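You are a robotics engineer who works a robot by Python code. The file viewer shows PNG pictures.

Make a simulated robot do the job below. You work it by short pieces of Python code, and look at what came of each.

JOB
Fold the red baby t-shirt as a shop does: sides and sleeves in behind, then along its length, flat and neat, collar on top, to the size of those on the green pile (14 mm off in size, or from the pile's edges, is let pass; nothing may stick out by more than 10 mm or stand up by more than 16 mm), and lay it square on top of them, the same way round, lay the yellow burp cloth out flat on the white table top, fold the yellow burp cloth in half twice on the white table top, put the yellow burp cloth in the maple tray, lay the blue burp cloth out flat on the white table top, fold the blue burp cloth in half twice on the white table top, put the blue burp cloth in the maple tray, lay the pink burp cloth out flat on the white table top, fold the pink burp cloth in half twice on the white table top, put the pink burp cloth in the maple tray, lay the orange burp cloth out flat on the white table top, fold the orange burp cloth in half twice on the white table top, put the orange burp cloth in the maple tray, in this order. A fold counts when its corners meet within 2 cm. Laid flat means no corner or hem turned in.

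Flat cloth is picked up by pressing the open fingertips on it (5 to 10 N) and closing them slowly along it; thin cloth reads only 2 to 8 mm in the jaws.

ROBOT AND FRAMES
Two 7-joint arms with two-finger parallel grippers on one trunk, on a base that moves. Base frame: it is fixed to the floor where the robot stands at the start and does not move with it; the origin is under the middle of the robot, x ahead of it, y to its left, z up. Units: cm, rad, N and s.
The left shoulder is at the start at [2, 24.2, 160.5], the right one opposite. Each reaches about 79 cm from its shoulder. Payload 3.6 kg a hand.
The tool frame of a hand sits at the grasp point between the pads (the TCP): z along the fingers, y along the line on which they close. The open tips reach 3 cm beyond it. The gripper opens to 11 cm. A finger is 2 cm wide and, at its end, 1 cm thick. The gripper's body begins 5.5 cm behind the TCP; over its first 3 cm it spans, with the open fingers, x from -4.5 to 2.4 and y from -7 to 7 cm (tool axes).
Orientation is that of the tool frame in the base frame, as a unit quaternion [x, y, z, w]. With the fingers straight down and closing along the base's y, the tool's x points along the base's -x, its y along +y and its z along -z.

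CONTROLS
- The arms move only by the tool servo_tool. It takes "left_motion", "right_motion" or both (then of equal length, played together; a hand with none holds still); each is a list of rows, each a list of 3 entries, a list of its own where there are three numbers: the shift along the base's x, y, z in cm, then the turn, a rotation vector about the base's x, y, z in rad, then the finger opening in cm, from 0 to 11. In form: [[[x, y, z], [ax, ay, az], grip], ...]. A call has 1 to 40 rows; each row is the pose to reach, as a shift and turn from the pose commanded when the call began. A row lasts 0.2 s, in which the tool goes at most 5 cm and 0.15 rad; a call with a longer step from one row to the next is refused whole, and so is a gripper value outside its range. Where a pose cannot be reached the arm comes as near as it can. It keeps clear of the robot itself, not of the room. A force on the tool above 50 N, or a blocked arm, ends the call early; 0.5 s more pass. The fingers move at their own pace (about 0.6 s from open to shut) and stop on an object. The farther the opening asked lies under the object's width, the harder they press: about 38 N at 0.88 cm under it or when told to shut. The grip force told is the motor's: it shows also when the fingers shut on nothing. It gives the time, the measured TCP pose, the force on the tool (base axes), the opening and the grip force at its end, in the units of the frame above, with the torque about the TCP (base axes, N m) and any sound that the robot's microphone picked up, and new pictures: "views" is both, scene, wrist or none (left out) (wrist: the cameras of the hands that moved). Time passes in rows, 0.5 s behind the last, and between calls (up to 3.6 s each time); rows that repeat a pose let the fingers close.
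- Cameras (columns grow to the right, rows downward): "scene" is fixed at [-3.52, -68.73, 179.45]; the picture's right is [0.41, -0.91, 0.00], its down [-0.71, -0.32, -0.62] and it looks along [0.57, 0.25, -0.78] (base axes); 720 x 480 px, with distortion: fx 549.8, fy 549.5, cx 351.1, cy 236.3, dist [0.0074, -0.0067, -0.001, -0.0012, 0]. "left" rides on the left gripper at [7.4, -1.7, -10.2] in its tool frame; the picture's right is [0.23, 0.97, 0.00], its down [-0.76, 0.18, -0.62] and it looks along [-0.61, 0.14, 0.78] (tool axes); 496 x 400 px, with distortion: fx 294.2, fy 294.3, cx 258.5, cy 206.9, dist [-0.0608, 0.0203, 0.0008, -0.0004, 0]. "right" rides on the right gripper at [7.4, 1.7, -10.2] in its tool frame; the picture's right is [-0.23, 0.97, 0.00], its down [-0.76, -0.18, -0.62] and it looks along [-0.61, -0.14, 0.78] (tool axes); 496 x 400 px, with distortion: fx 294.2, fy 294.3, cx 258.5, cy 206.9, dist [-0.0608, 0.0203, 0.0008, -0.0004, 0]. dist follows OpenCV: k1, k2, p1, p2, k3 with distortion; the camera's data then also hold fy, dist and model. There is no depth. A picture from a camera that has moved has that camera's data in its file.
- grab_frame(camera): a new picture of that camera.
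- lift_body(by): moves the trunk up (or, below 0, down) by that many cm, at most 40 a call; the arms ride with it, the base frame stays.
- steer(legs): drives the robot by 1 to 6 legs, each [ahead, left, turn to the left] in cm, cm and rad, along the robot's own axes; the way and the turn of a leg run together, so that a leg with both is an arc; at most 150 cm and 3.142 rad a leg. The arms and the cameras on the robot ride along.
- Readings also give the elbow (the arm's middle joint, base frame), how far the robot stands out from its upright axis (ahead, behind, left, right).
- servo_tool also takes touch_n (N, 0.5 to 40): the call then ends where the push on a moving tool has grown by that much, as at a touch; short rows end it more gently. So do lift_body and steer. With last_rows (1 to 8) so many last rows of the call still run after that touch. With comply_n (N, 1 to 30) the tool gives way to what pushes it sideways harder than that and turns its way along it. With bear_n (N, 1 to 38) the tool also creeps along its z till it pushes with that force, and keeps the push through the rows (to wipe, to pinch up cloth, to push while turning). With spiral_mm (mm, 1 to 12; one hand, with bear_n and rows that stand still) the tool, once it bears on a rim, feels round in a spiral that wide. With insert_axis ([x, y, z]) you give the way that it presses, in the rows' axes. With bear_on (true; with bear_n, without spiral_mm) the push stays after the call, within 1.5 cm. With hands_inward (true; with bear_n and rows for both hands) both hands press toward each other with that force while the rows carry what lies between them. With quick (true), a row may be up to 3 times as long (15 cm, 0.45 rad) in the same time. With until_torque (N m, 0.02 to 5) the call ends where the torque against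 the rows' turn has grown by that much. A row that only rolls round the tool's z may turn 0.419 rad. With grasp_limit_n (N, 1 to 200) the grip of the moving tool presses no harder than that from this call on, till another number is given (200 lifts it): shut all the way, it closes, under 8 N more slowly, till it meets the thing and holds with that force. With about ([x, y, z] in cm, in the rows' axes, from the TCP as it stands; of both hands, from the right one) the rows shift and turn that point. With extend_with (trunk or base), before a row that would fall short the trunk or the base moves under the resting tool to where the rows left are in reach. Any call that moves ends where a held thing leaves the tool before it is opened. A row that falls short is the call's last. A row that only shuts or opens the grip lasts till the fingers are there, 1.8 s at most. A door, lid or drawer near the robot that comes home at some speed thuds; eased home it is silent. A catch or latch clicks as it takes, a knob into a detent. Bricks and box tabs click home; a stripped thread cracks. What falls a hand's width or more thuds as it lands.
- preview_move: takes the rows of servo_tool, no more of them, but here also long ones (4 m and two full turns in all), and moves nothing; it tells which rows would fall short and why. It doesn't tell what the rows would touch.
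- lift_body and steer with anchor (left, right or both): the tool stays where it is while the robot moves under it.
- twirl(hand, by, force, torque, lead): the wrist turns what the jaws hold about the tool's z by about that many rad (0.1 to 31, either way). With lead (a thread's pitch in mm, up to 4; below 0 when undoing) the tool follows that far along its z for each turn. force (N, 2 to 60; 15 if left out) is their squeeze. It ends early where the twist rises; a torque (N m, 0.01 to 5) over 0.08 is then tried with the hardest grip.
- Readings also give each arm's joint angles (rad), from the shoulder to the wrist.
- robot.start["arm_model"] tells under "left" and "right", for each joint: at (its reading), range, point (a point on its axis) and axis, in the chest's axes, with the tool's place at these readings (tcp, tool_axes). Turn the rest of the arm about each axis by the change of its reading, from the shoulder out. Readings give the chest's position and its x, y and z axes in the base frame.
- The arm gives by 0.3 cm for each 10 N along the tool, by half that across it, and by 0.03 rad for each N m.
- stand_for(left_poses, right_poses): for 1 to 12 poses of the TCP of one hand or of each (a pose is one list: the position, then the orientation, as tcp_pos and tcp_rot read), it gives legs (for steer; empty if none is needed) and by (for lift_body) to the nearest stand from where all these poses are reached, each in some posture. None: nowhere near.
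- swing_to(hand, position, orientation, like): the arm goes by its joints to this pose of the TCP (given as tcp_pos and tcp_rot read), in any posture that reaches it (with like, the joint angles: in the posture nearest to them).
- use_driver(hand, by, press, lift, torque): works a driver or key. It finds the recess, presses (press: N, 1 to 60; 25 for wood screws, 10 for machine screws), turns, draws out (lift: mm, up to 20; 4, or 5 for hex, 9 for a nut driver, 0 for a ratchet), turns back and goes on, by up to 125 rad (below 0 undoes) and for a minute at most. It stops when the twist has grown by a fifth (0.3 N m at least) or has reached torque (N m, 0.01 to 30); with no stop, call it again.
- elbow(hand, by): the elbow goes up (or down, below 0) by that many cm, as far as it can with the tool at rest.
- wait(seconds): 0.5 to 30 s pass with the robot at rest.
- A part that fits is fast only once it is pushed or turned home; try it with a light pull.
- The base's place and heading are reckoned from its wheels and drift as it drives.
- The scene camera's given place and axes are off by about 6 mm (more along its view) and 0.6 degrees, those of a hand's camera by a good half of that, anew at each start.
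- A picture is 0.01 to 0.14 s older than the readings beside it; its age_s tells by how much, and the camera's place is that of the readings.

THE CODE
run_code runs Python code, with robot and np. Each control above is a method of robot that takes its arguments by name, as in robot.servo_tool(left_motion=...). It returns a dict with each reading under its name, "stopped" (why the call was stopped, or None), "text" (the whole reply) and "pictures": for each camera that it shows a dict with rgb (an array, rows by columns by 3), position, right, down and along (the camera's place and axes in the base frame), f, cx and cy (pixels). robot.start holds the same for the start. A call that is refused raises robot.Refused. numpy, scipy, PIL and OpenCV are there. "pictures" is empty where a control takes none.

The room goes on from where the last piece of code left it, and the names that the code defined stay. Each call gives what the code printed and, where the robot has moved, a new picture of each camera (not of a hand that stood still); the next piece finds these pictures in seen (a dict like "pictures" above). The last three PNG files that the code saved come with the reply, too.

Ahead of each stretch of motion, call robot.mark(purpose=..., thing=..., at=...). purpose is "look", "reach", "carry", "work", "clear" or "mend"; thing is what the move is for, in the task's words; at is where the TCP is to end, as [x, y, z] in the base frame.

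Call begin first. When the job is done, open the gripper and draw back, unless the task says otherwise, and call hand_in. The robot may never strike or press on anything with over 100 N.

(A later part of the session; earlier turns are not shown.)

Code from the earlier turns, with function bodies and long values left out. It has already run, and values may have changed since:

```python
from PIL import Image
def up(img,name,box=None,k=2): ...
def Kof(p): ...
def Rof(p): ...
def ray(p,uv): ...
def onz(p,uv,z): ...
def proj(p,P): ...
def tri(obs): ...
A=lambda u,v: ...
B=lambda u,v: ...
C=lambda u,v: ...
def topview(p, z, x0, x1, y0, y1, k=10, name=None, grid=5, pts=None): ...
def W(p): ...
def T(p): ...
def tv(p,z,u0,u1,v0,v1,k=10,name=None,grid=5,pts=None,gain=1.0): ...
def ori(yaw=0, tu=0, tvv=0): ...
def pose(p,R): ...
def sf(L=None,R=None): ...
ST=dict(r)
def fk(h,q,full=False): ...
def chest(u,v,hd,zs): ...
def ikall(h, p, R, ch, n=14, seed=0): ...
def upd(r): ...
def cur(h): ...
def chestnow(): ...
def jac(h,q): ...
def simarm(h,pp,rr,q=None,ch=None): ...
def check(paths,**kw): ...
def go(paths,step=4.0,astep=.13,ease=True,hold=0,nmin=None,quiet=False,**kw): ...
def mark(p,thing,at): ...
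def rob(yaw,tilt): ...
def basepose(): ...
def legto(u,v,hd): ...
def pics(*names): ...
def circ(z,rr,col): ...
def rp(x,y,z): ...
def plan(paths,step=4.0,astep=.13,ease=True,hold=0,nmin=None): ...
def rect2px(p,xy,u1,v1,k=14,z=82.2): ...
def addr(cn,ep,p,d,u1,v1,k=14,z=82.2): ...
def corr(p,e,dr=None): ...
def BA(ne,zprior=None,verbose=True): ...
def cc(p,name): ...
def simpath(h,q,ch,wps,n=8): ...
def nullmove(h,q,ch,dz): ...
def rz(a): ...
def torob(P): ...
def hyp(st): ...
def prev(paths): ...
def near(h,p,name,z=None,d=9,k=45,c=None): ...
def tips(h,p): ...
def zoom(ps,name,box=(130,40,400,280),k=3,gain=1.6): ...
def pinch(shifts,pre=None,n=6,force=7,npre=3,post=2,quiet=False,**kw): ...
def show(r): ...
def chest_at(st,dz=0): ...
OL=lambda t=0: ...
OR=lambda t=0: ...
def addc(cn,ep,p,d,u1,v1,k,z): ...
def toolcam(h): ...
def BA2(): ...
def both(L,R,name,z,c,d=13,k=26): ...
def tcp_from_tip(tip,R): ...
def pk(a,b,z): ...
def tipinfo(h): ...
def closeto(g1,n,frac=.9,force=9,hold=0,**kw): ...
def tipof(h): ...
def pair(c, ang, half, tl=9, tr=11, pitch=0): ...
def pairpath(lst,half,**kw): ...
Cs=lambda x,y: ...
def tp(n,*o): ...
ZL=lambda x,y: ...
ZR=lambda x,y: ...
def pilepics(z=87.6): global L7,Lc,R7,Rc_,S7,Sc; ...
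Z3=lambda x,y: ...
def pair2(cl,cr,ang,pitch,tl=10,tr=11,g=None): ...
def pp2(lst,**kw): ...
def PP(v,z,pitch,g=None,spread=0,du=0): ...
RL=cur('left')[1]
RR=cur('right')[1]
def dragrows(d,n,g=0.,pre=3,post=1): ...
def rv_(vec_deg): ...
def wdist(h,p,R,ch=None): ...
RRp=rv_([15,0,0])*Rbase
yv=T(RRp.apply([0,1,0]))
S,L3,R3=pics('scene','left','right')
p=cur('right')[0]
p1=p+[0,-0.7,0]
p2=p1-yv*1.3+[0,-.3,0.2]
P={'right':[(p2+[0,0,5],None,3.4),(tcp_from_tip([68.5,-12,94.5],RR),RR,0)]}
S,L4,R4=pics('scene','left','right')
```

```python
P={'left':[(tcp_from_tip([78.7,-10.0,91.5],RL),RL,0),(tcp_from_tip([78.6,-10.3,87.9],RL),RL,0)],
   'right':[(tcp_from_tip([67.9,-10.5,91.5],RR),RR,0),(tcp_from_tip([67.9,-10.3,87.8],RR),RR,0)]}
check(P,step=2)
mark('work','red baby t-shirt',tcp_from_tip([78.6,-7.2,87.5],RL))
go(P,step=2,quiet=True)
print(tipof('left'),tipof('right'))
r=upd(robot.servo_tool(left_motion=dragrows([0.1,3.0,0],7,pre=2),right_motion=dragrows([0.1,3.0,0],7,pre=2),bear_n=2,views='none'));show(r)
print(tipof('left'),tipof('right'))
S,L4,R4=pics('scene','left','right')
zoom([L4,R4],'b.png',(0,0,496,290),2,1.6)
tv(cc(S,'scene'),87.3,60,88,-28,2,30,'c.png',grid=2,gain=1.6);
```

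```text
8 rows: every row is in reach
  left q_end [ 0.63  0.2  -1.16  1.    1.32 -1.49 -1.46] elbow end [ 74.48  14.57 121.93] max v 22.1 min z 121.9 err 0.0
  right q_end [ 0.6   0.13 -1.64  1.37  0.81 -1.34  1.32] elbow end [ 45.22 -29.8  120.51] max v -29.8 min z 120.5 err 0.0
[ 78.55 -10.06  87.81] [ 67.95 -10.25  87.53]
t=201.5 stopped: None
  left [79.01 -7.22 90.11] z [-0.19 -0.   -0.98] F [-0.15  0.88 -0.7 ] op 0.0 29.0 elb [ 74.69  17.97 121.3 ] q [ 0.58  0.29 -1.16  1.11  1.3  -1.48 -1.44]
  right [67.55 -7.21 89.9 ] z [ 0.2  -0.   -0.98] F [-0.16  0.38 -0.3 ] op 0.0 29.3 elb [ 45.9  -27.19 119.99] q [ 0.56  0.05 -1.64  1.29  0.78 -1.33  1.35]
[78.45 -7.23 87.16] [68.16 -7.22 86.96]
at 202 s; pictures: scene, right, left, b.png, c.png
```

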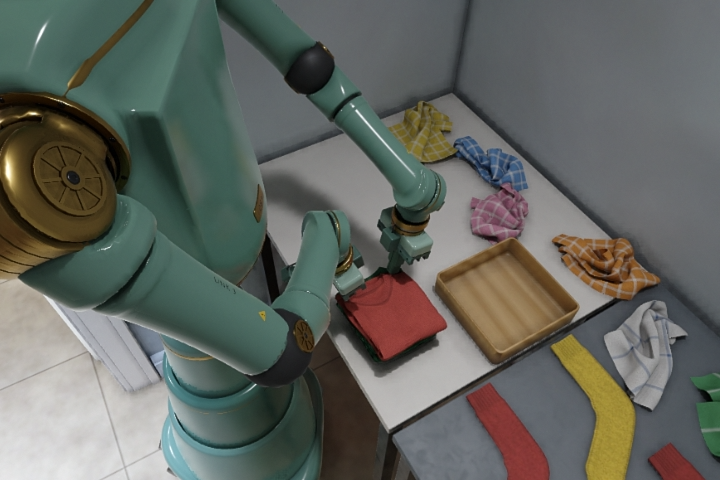

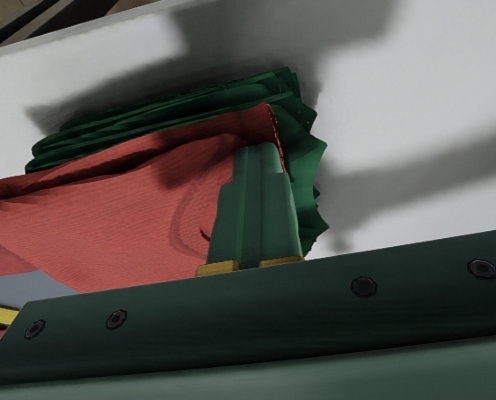

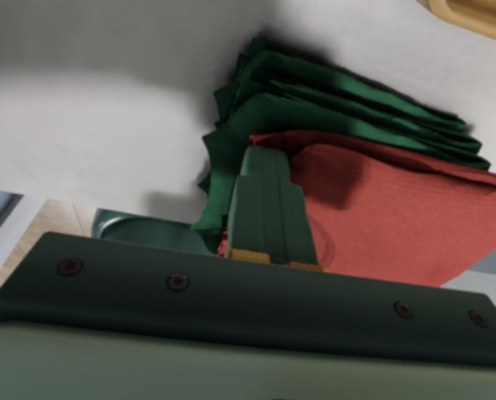

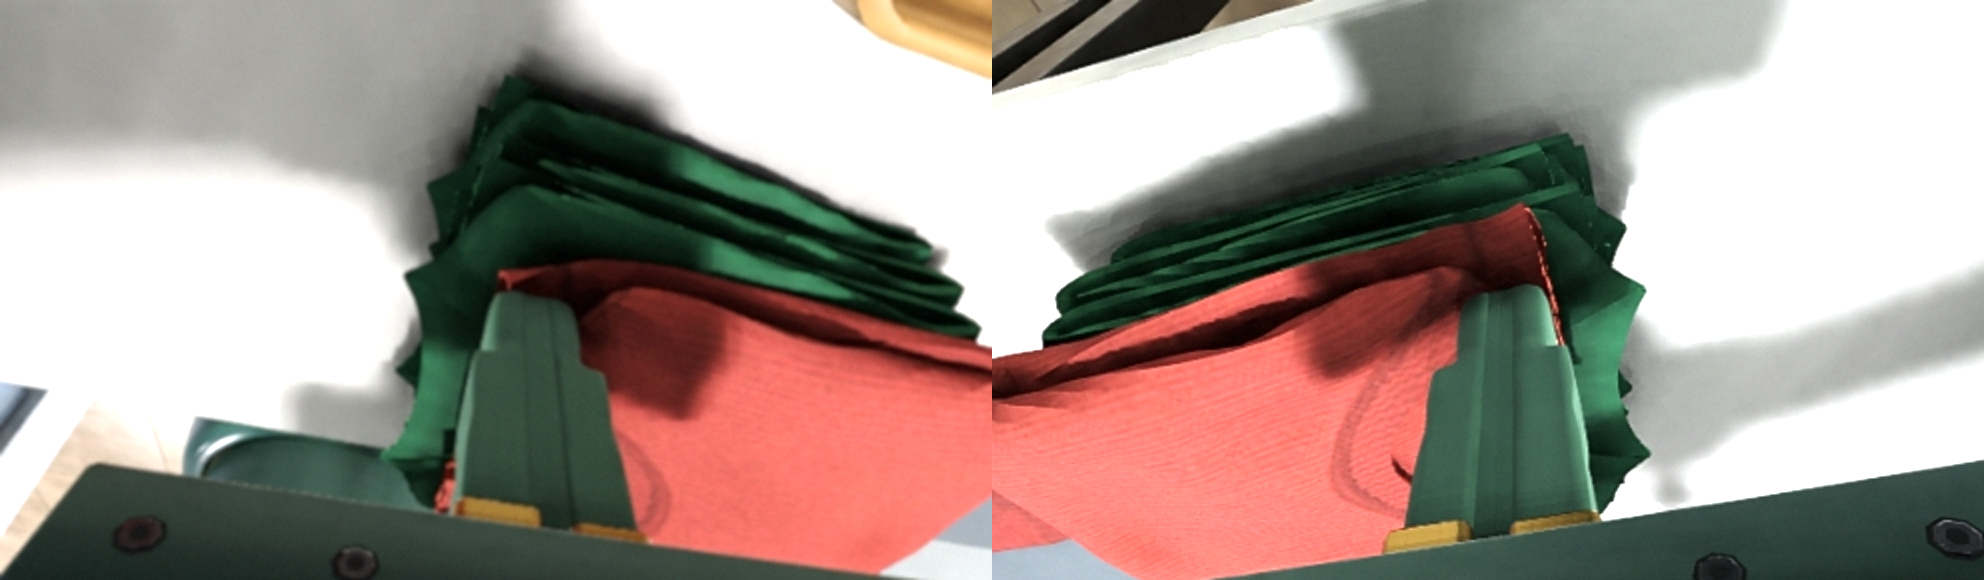

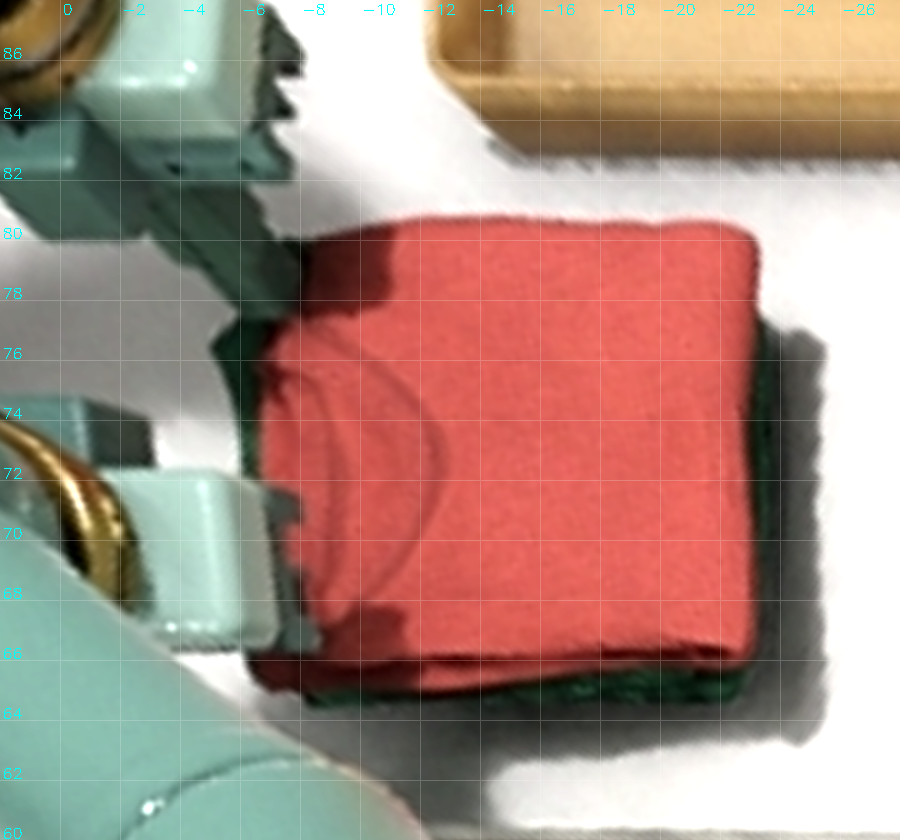

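```python
mark('mend','red baby t-shirt',tcp_from_tip([78.6,-9,87.2],RL))
P={'left':[(tcp_from_tip([78.5,-7.3,89.3],RL),RL,0),(tcp_from_tip([78.6,-9.4,90],RL),RL,0),(tcp_from_tip([78.7,-10.7,89.2],RL),RL,0),(tcp_from_tip([78.7,-10.9,87.3],RL),RL,0)],
   'right':[(tcp_from_tip([68.1,-7.3,89.3],RR),RR,0),(tcp_from_tip([68,-9.3,90],RR),RR,0),(tcp_from_tip([67.8,-10.5,89.2],RR),RR,0),(tcp_from_tip([67.8,-10.6,87.3],RR),RR,0)]}
go(P,step=1.6,quiet=True)
print(tipof('left'),tipof('right'),T(ST['left_force']),T(ST['right_force']))
r=upd(robot.servo_tool(left_motion=dragrows([0.05,1.5,0],4,pre=5),right_motion=dragrows([0.05,1.5,0],4,pre=5),bear_n=5,views='none'));show(r)
print(tipof('left'),tipof('right'))
S,L4,R4=pics('scene','left','right')
zoom([L4,R4],'b.png',(0,0,496,290),2,1.6)
tv(cc(S,'scene'),87.3,60,88,-28,2,30,'c.png',grid=2,gain=1.6);
```

```text
[ 78.72 -10.78  87.46] [ 67.7  -10.59  87.16] [ 0.02 -0.36  0.2 ] [ 0.54 -0.22 -0.3 ]
t=205.6 stopped: None
  left [79.21 -9.43 89.66] z [-0.2  -0.01 -0.98] F [-0.11 -1.7   2.5 ] op 0.0 29.0 elb [ 74.38  14.81 121.37] q [ 0.61  0.21 -1.15  0.98  1.31 -1.45 -1.5 ]
  right [67.2  -9.15 89.7 ] z [ 0.2  -0.   -0.98] F [-0.26 -3.18  4.9 ] op 0.0 29.2 elb [ 44.97 -28.13 119.87] q [ 0.56  0.1  -1.62  1.32  0.77 -1.33  1.31]
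[78.62 -9.46 86.72] [67.82 -9.16 86.76]
at 206 s; pictures: scene, right, left, b.png, c.png
```

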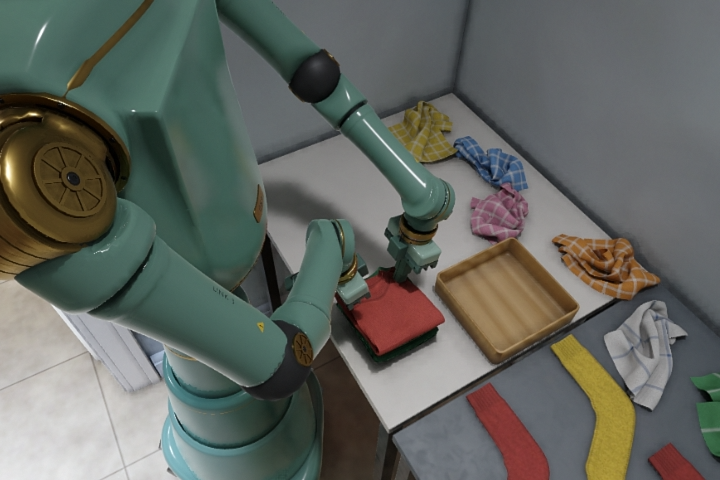

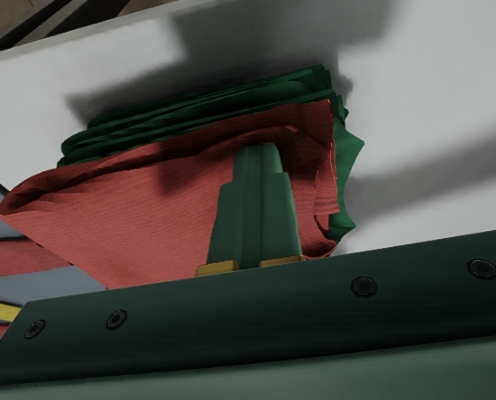

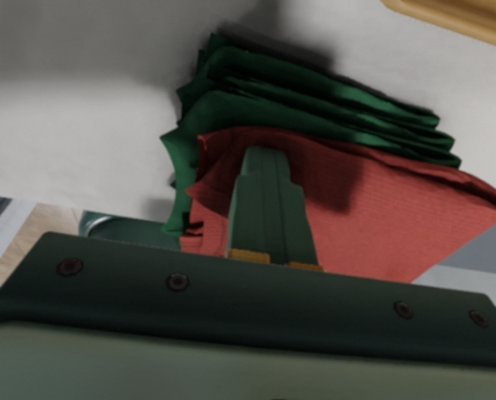

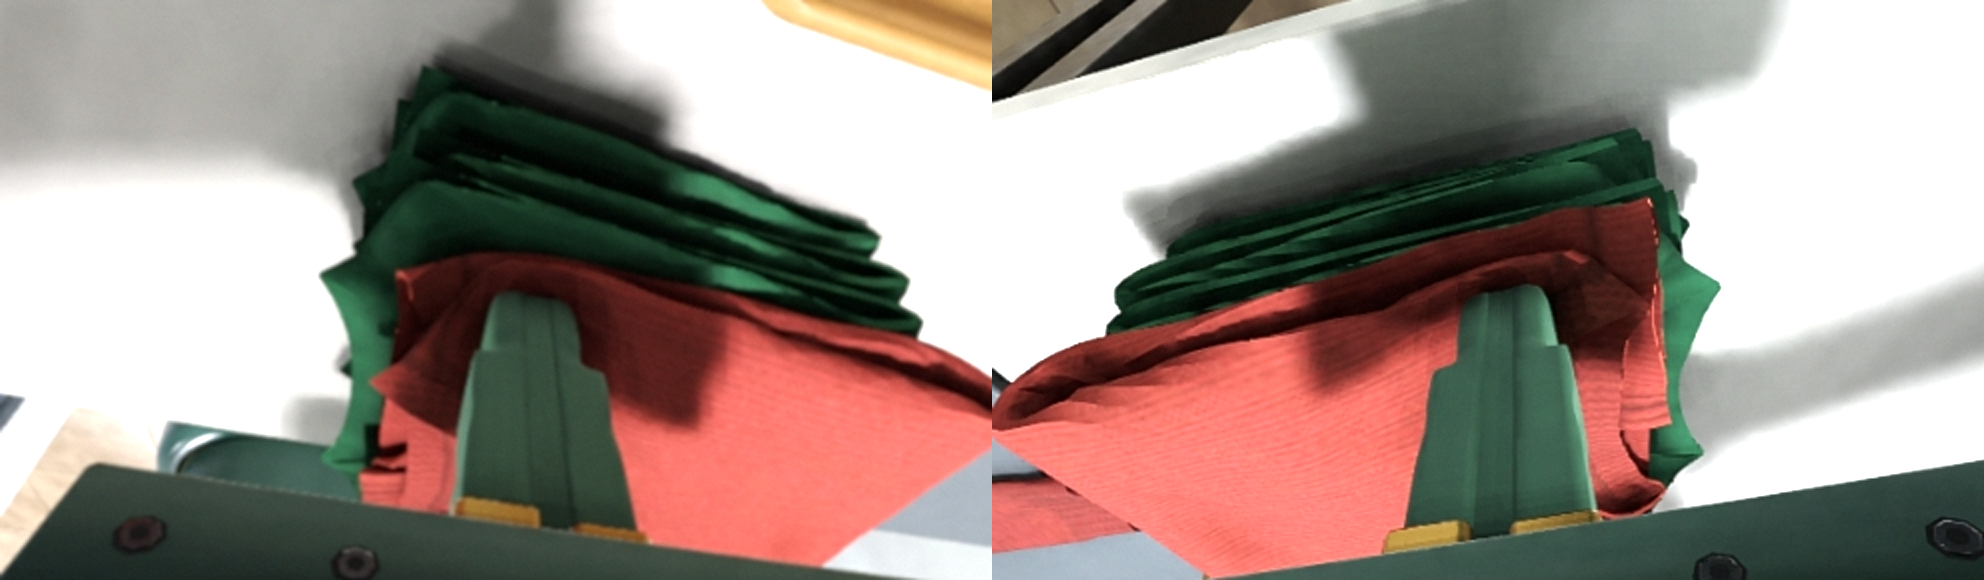

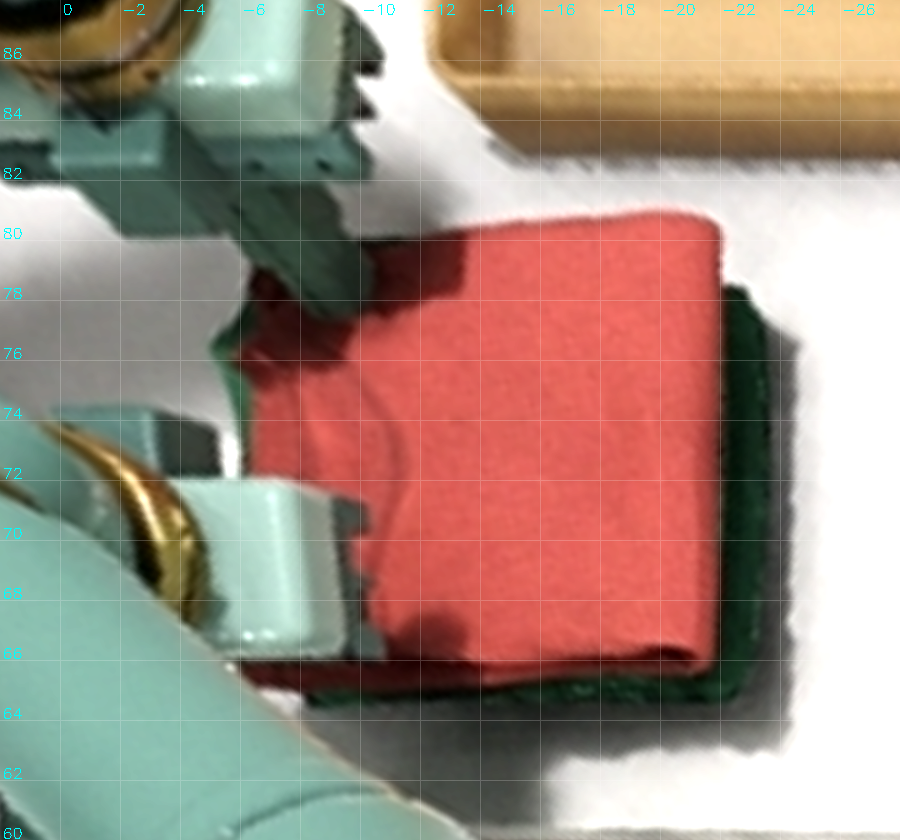

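```python
both(L4,R4,'a.png',86.6,[73,-12],d=13,k=30)
Sc=cc(S,'scene');Lc=cc(L4,'left');Rc=cc(R4,'right')
up(np.clip(S['rgb']*1.4,0,255).astype(np.uint8),'z.png',(325,250,455,375),8)
print(T(Lc['position']),T(Rc['position']))
```

```text
[88.34 -7.24 98.38] [58.18 -7.45 97.97]
at 206 s; pictures: a.png, z.png
```

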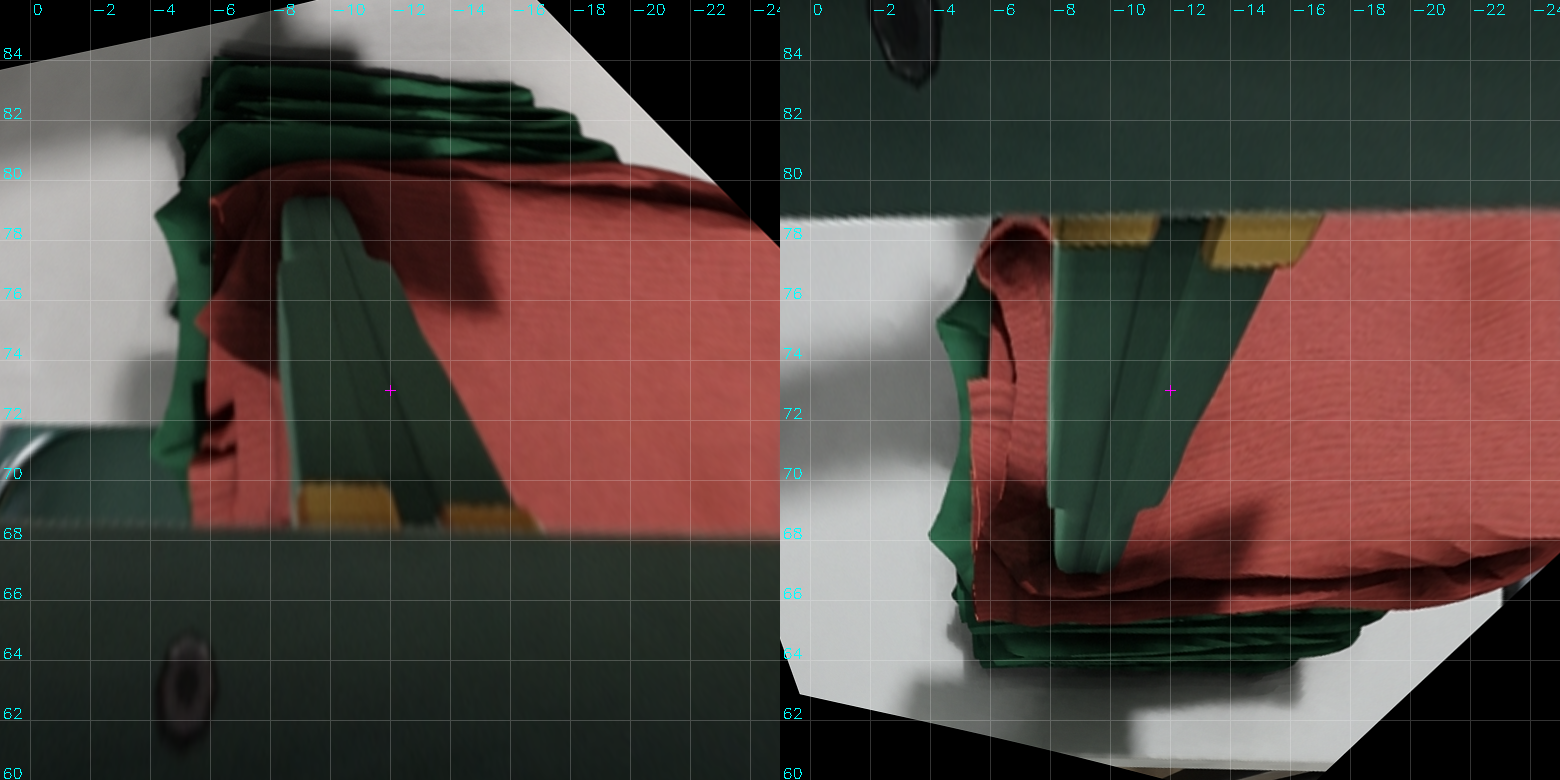

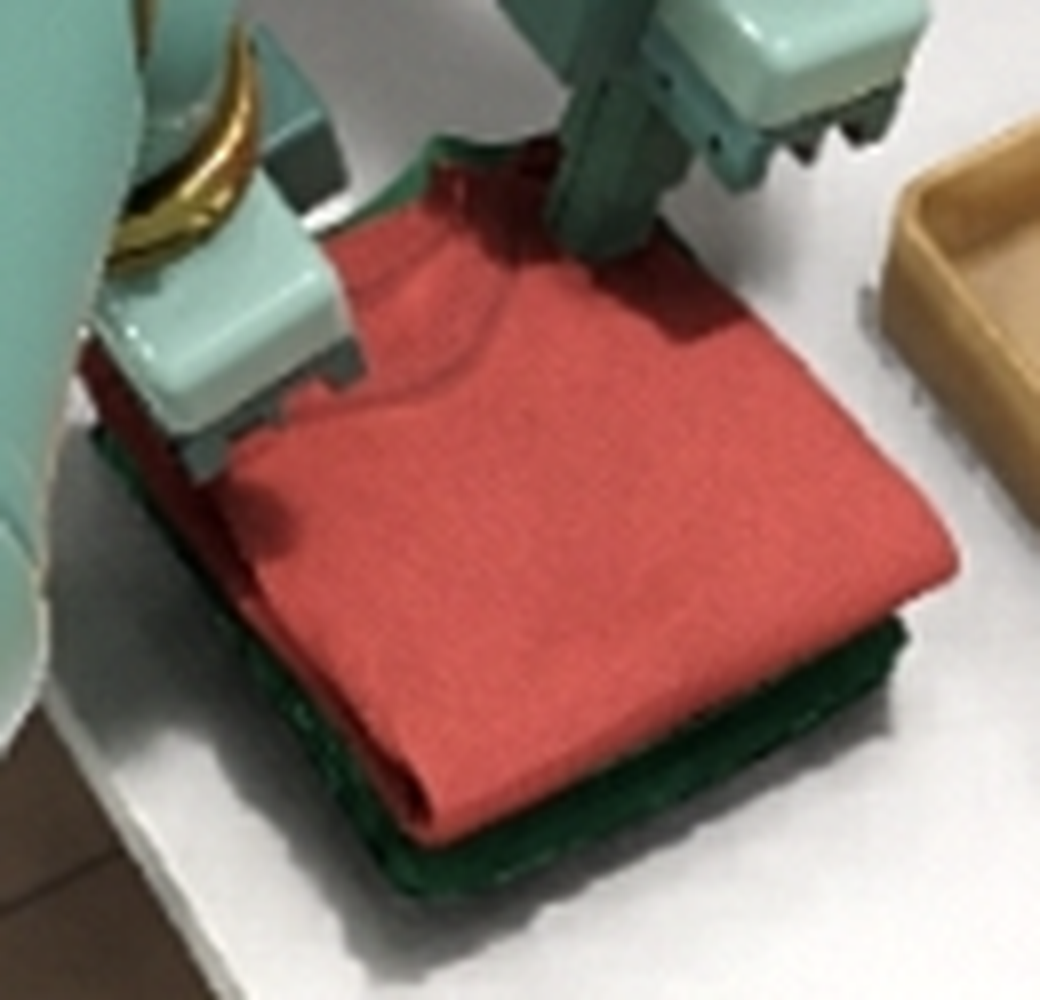

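```python
mark('work','red baby t-shirt',tcp_from_tip([78.7,-8,86.8],RL))
r=upd(robot.servo_tool(left_motion=dragrows([0.1,1.55,0],4,pre=0),right_motion=dragrows([0.1,1.45,0],4,pre=0),bear_n=3.5,views='none'));show(r)
print(tipof('left'),tipof('right'))
mark('clear','red baby t-shirt',tcp_from_tip([78.9,-9,94],RL))
pl=cur('left')[0];pr=cur('right')[0]
go({'left':[(pl+[0,0,2],None,0),(pl+[0.4,-1.5,7],None,6)],'right':[(pr+[0,0,2],None,0),(pr+[-0.4,-7,7.5],None,6)]},step=2.5,quiet=True)
S,L4,R4=pics('scene','left','right')
zoom([L4,R4],'b.png',(0,0,496,290),2,1.6)
both(L4,R4,'a.png',87.3,[73,-13],d=13,k=30)
tv(cc(S,'scene'),87.6,60,88,-28,2,30,'c.png',grid=2,gain=1.6);
print(T(cc(L4,'left')['position']),T(cc(R4,'right')['position']))
```

```text
t=207.0 stopped: None
  left [79.23 -7.74 89.6 ] z [-0.2  -0.01 -0.98] F [-0.13 -1.34  4.1 ] op 0.0 29.0 elb [ 74.3   16.85 121.54] q [ 0.59  0.26 -1.15  1.04  1.31 -1.45 -1.5 ]
  right [67.31 -7.7  89.87] z [ 0.2  -0.   -0.98] F [-0.34 -2.24  3.2 ] op 0.0 29.0 elb [ 45.33 -27.21 119.61] q [ 0.55  0.07 -1.62  1.3   0.76 -1.34  1.33]
[78.64 -7.76 86.66] [67.92 -7.71 86.93]
[ 88.68  -7.04 105.13] [ 57.85 -13.08 105.41]
at 209 s; pictures: scene, right, left, b.png, a.png, c.png
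```

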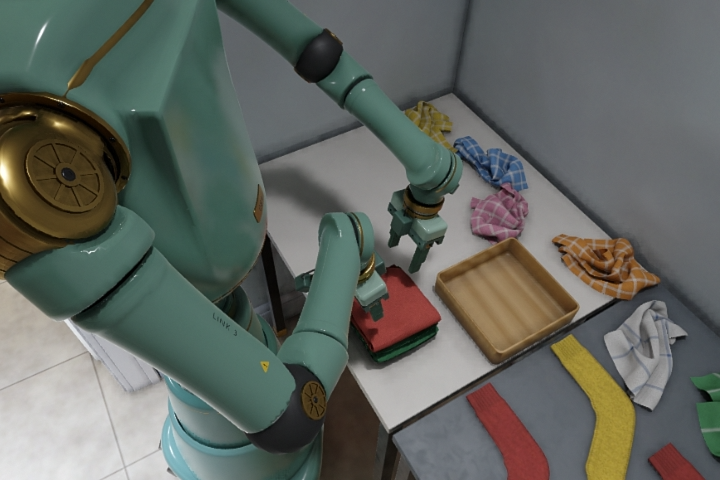

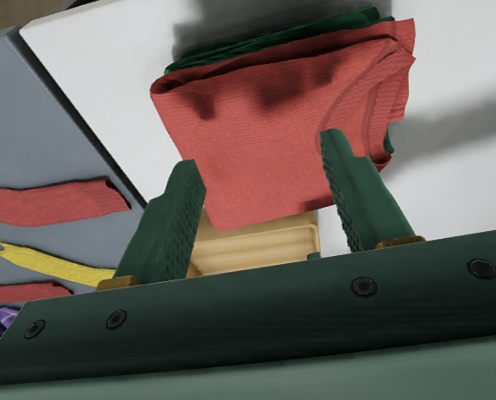

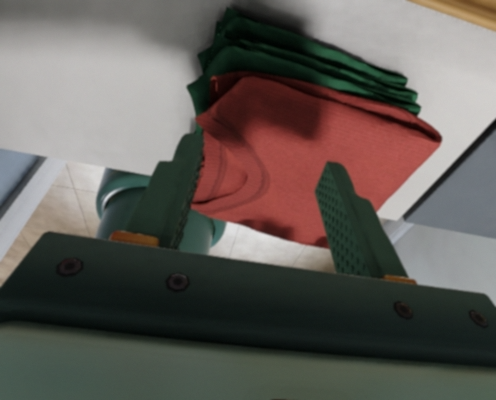

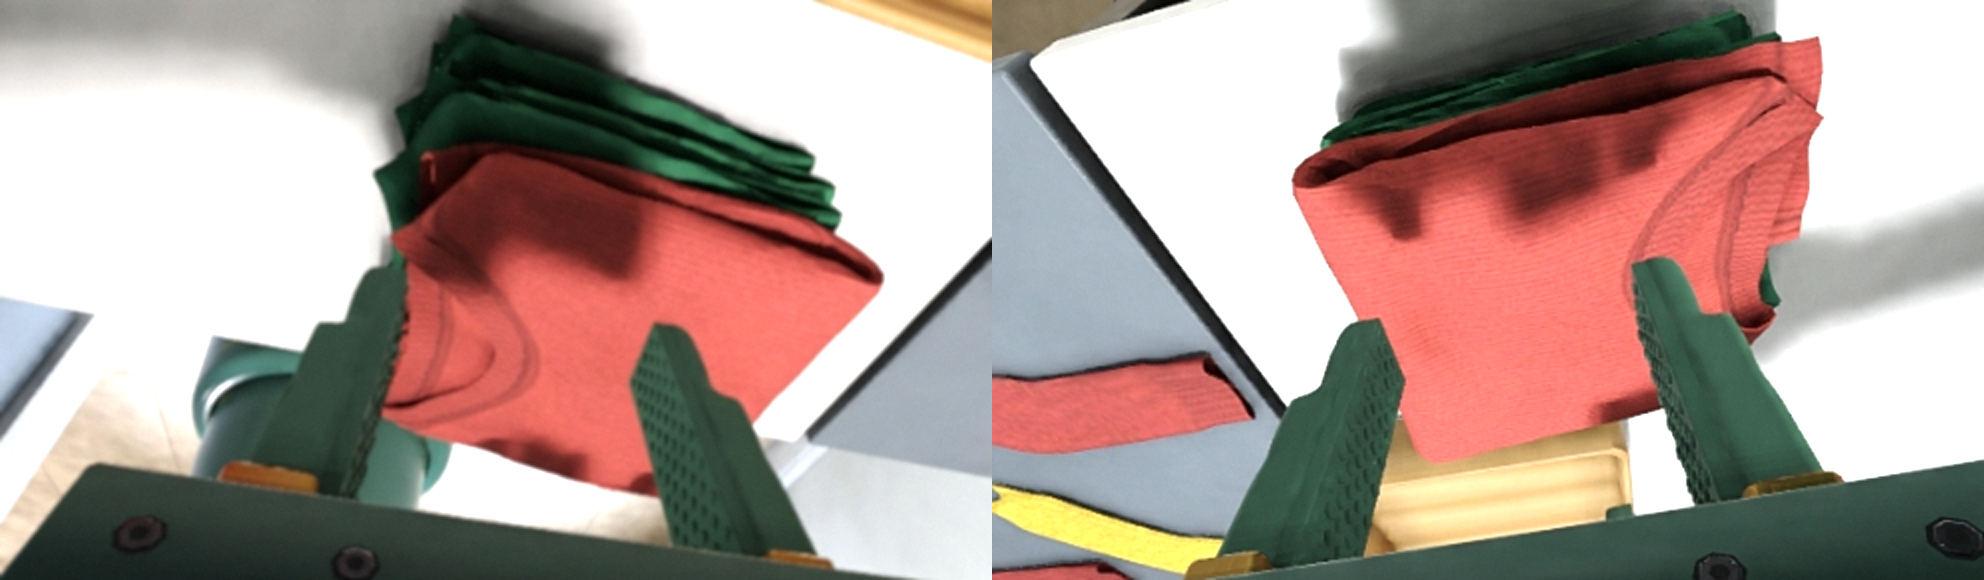

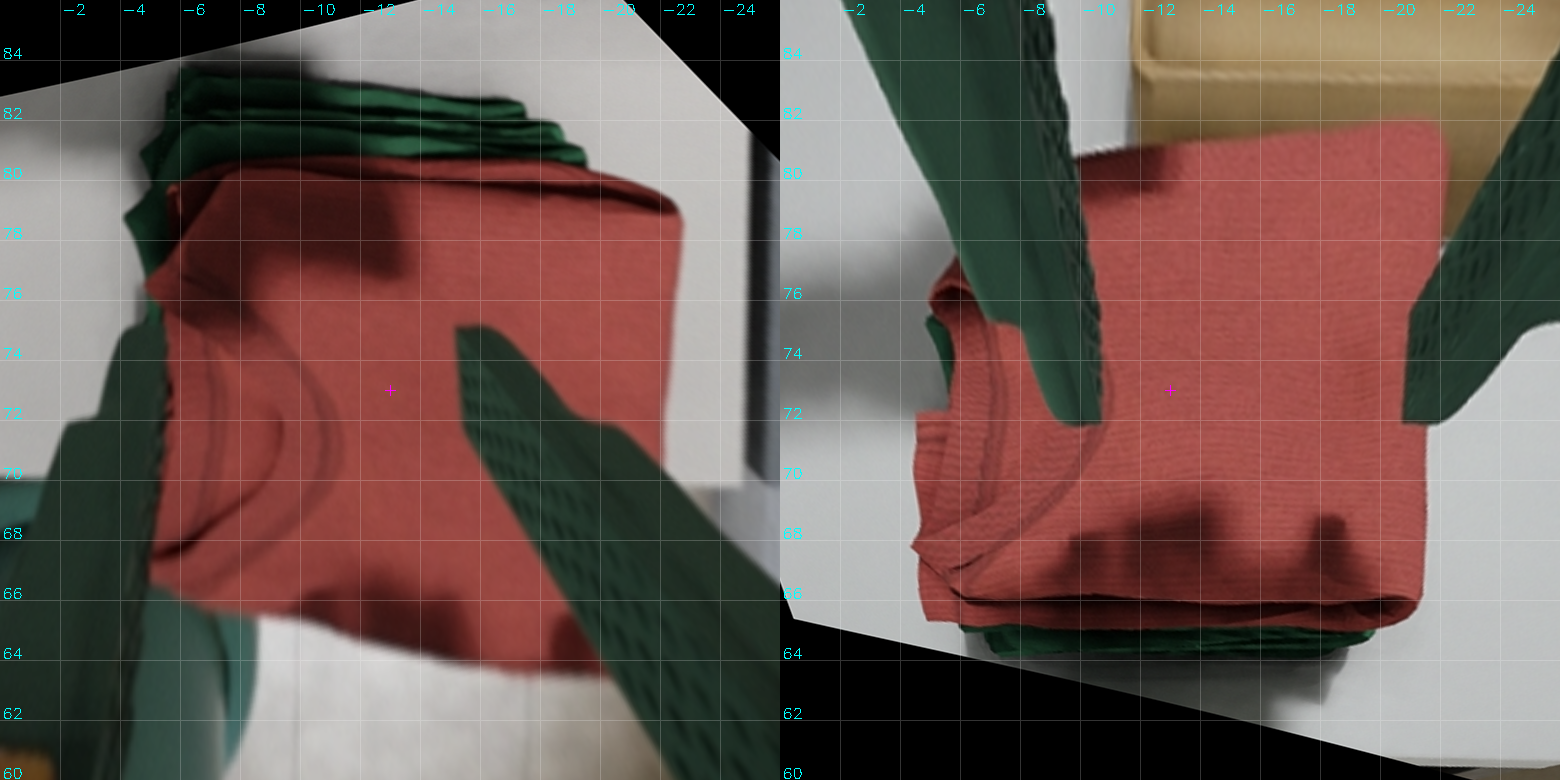

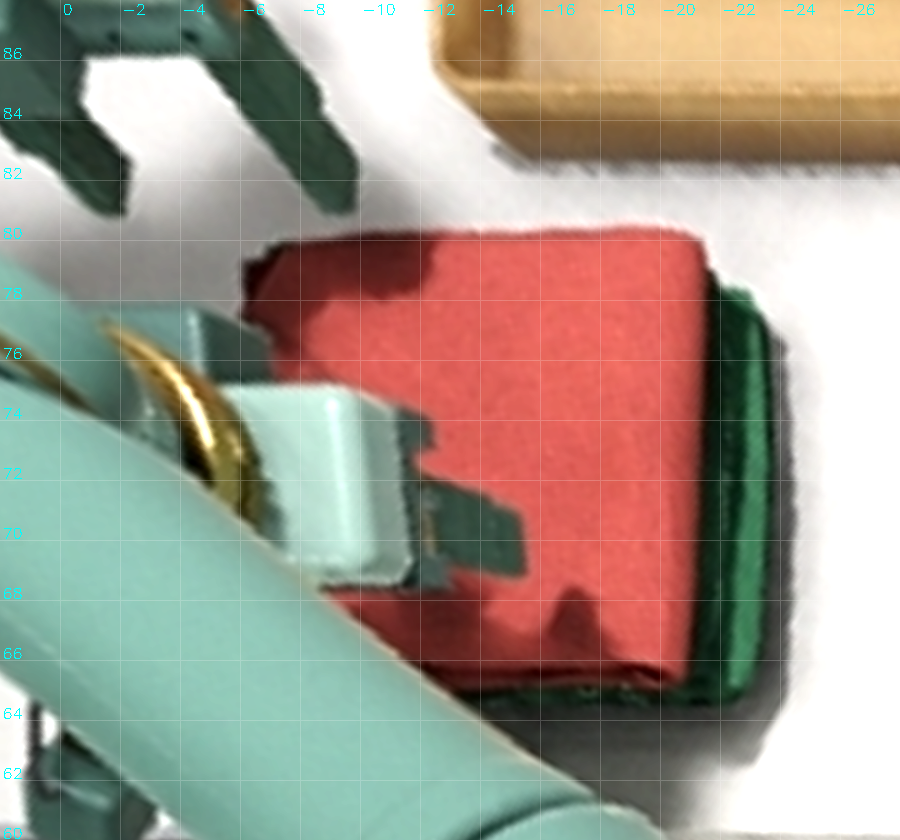

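```python
RL3=rv_([-14,0,0])*RL
P={'left':[(tcp_from_tip([78.4,-20.2,94.3],RL3),RL3,0)],'right':[(tcp_from_tip([67.2,-19.2,94.3],RR),RR,0)]}
check(P,step=3.5)
o_,R_=chestnow();print(wdist('left',tcp_from_tip([78.4,-20.9,86.5],RL3),RL3,(o_-[0,0,4.5],R_)))
```

```text
5 rows: every row is in reach
  left q_end [ 0.69  0.13 -1.09  1.06  1.32 -1.4  -1.49] elbow end [ 74.84  11.86 123.12] max v 17.4 min z 122.9 err 0.0
  right q_end [ 0.67  0.41 -1.5   1.7   0.97 -1.48  1.26] elbow end [ 41.73 -37.67 123.23] max v -35.2 min z 122.2 err 0.0
57.099963701345374
at 209 s; pictures: scene
```

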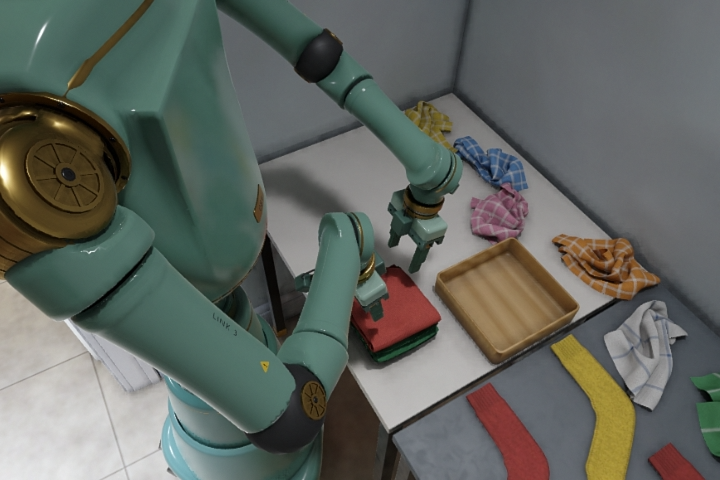

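```python
mark('work','red baby t-shirt',tcp_from_tip([78.6,-20.6,87],RL3))
P={'left':[(tcp_from_tip([78.6,-20.3,94.5],RL3),RL3,0)],'right':[(tcp_from_tip([67.0,-19.5,94.5],RR),RR,0)]}
go(P,step=3.5,quiet=True)
r=upd(robot.lift_body(by=-4.5));print(r['stopped'],tipof('left'),tipof('right'))
go({'left':[(tcp_from_tip([78.7,-20.5,87.3],RL3),RL3,0)],'right':[(tcp_from_tip([67.1,-19.7,87.3],RR),RR,0)]},step=1.2,quiet=True)
r=upd(robot.servo_tool(left_motion=dragrows([0.25,-.2,0],2,pre=5,post=3),right_motion=dragrows([0.25,-.3,0],2,pre=5,post=3),bear_n=4,views='none'));show(r)
print(tipof('left'),tipof('right'))
pl=cur('left')[0];pr=cur('right')[0]
mark('clear','red baby t-shirt',tcp_from_tip([79,-5,97],RL))
P={'left':[(pl+[0,0.2,3],None,0),(tcp_from_tip([79,-14,95],RL3),None,3),(tcp_from_tip([79,-6,96.5],RL),RL,8)],'right':[(pr+[0,0,3],None,0),(pr+[0,-.5,6.5],None,3),(pr+[0,-1,9],None,8)]}
go(P,step=3.5)
S,L4,R4=pics('scene','left','right')
zoom([L4,R4],'b.png',(0,0,496,290),2,1.4)
both(L4,R4,'a.png',87.3,[73,-13],d=13,k=30)
print(T(cc(L4,'left')['position']),T(cc(R4,'right')['position']))
```

```text
None [ 78.62 -20.18  90.1 ] [ 66.98 -19.39  89.89]
t=215.3 stopped: None
  left [ 79.32 -20.07  89.89] z [-0.2  -0.24 -0.95] F [-0.39  0.7   4.3 ] op 0.0 29.4 elb [ 73.63   9.78 118.67] q [ 0.68  0.04 -1.04  0.89  1.27 -1.32 -1.62]
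  right [ 66.74 -19.98  89.76] z [ 0.2  -0.01 -0.98] F [-1.05 -0.77  3.5 ] op 0.01 29.2 elb [ 38.2  -33.58 114.53] q [ 0.41  0.35 -1.19  1.6   0.83 -1.51  1.01]
[ 78.74 -20.79  87.04] [ 67.35 -20.    86.82]
t=217.7 stopped: None
  left [79.58 -6.1  99.65] z [-0.19 -0.01 -0.98] F [ 0.8   0.09 -0.6 ] op 8.03 0.1 elb [ 79.56  22.78 120.66] q [ 0.68  0.51 -1.1   1.66  1.61 -1.91 -1.01]
  right [ 66.73 -20.99  98.63] z [ 0.21 -0.   -0.98] F [-0.07  0.94  1.  ] op 8.04 0.0 elb [ 37.91 -35.67 116.2 ] q [ 0.46  0.42 -1.1   1.89  1.05 -1.85  1.17]
[ 88.66  -3.92 108.2 ] [ 57.58 -19.44 106.88]
at 218 s; pictures: scene, right, left, b.png, a.png
```

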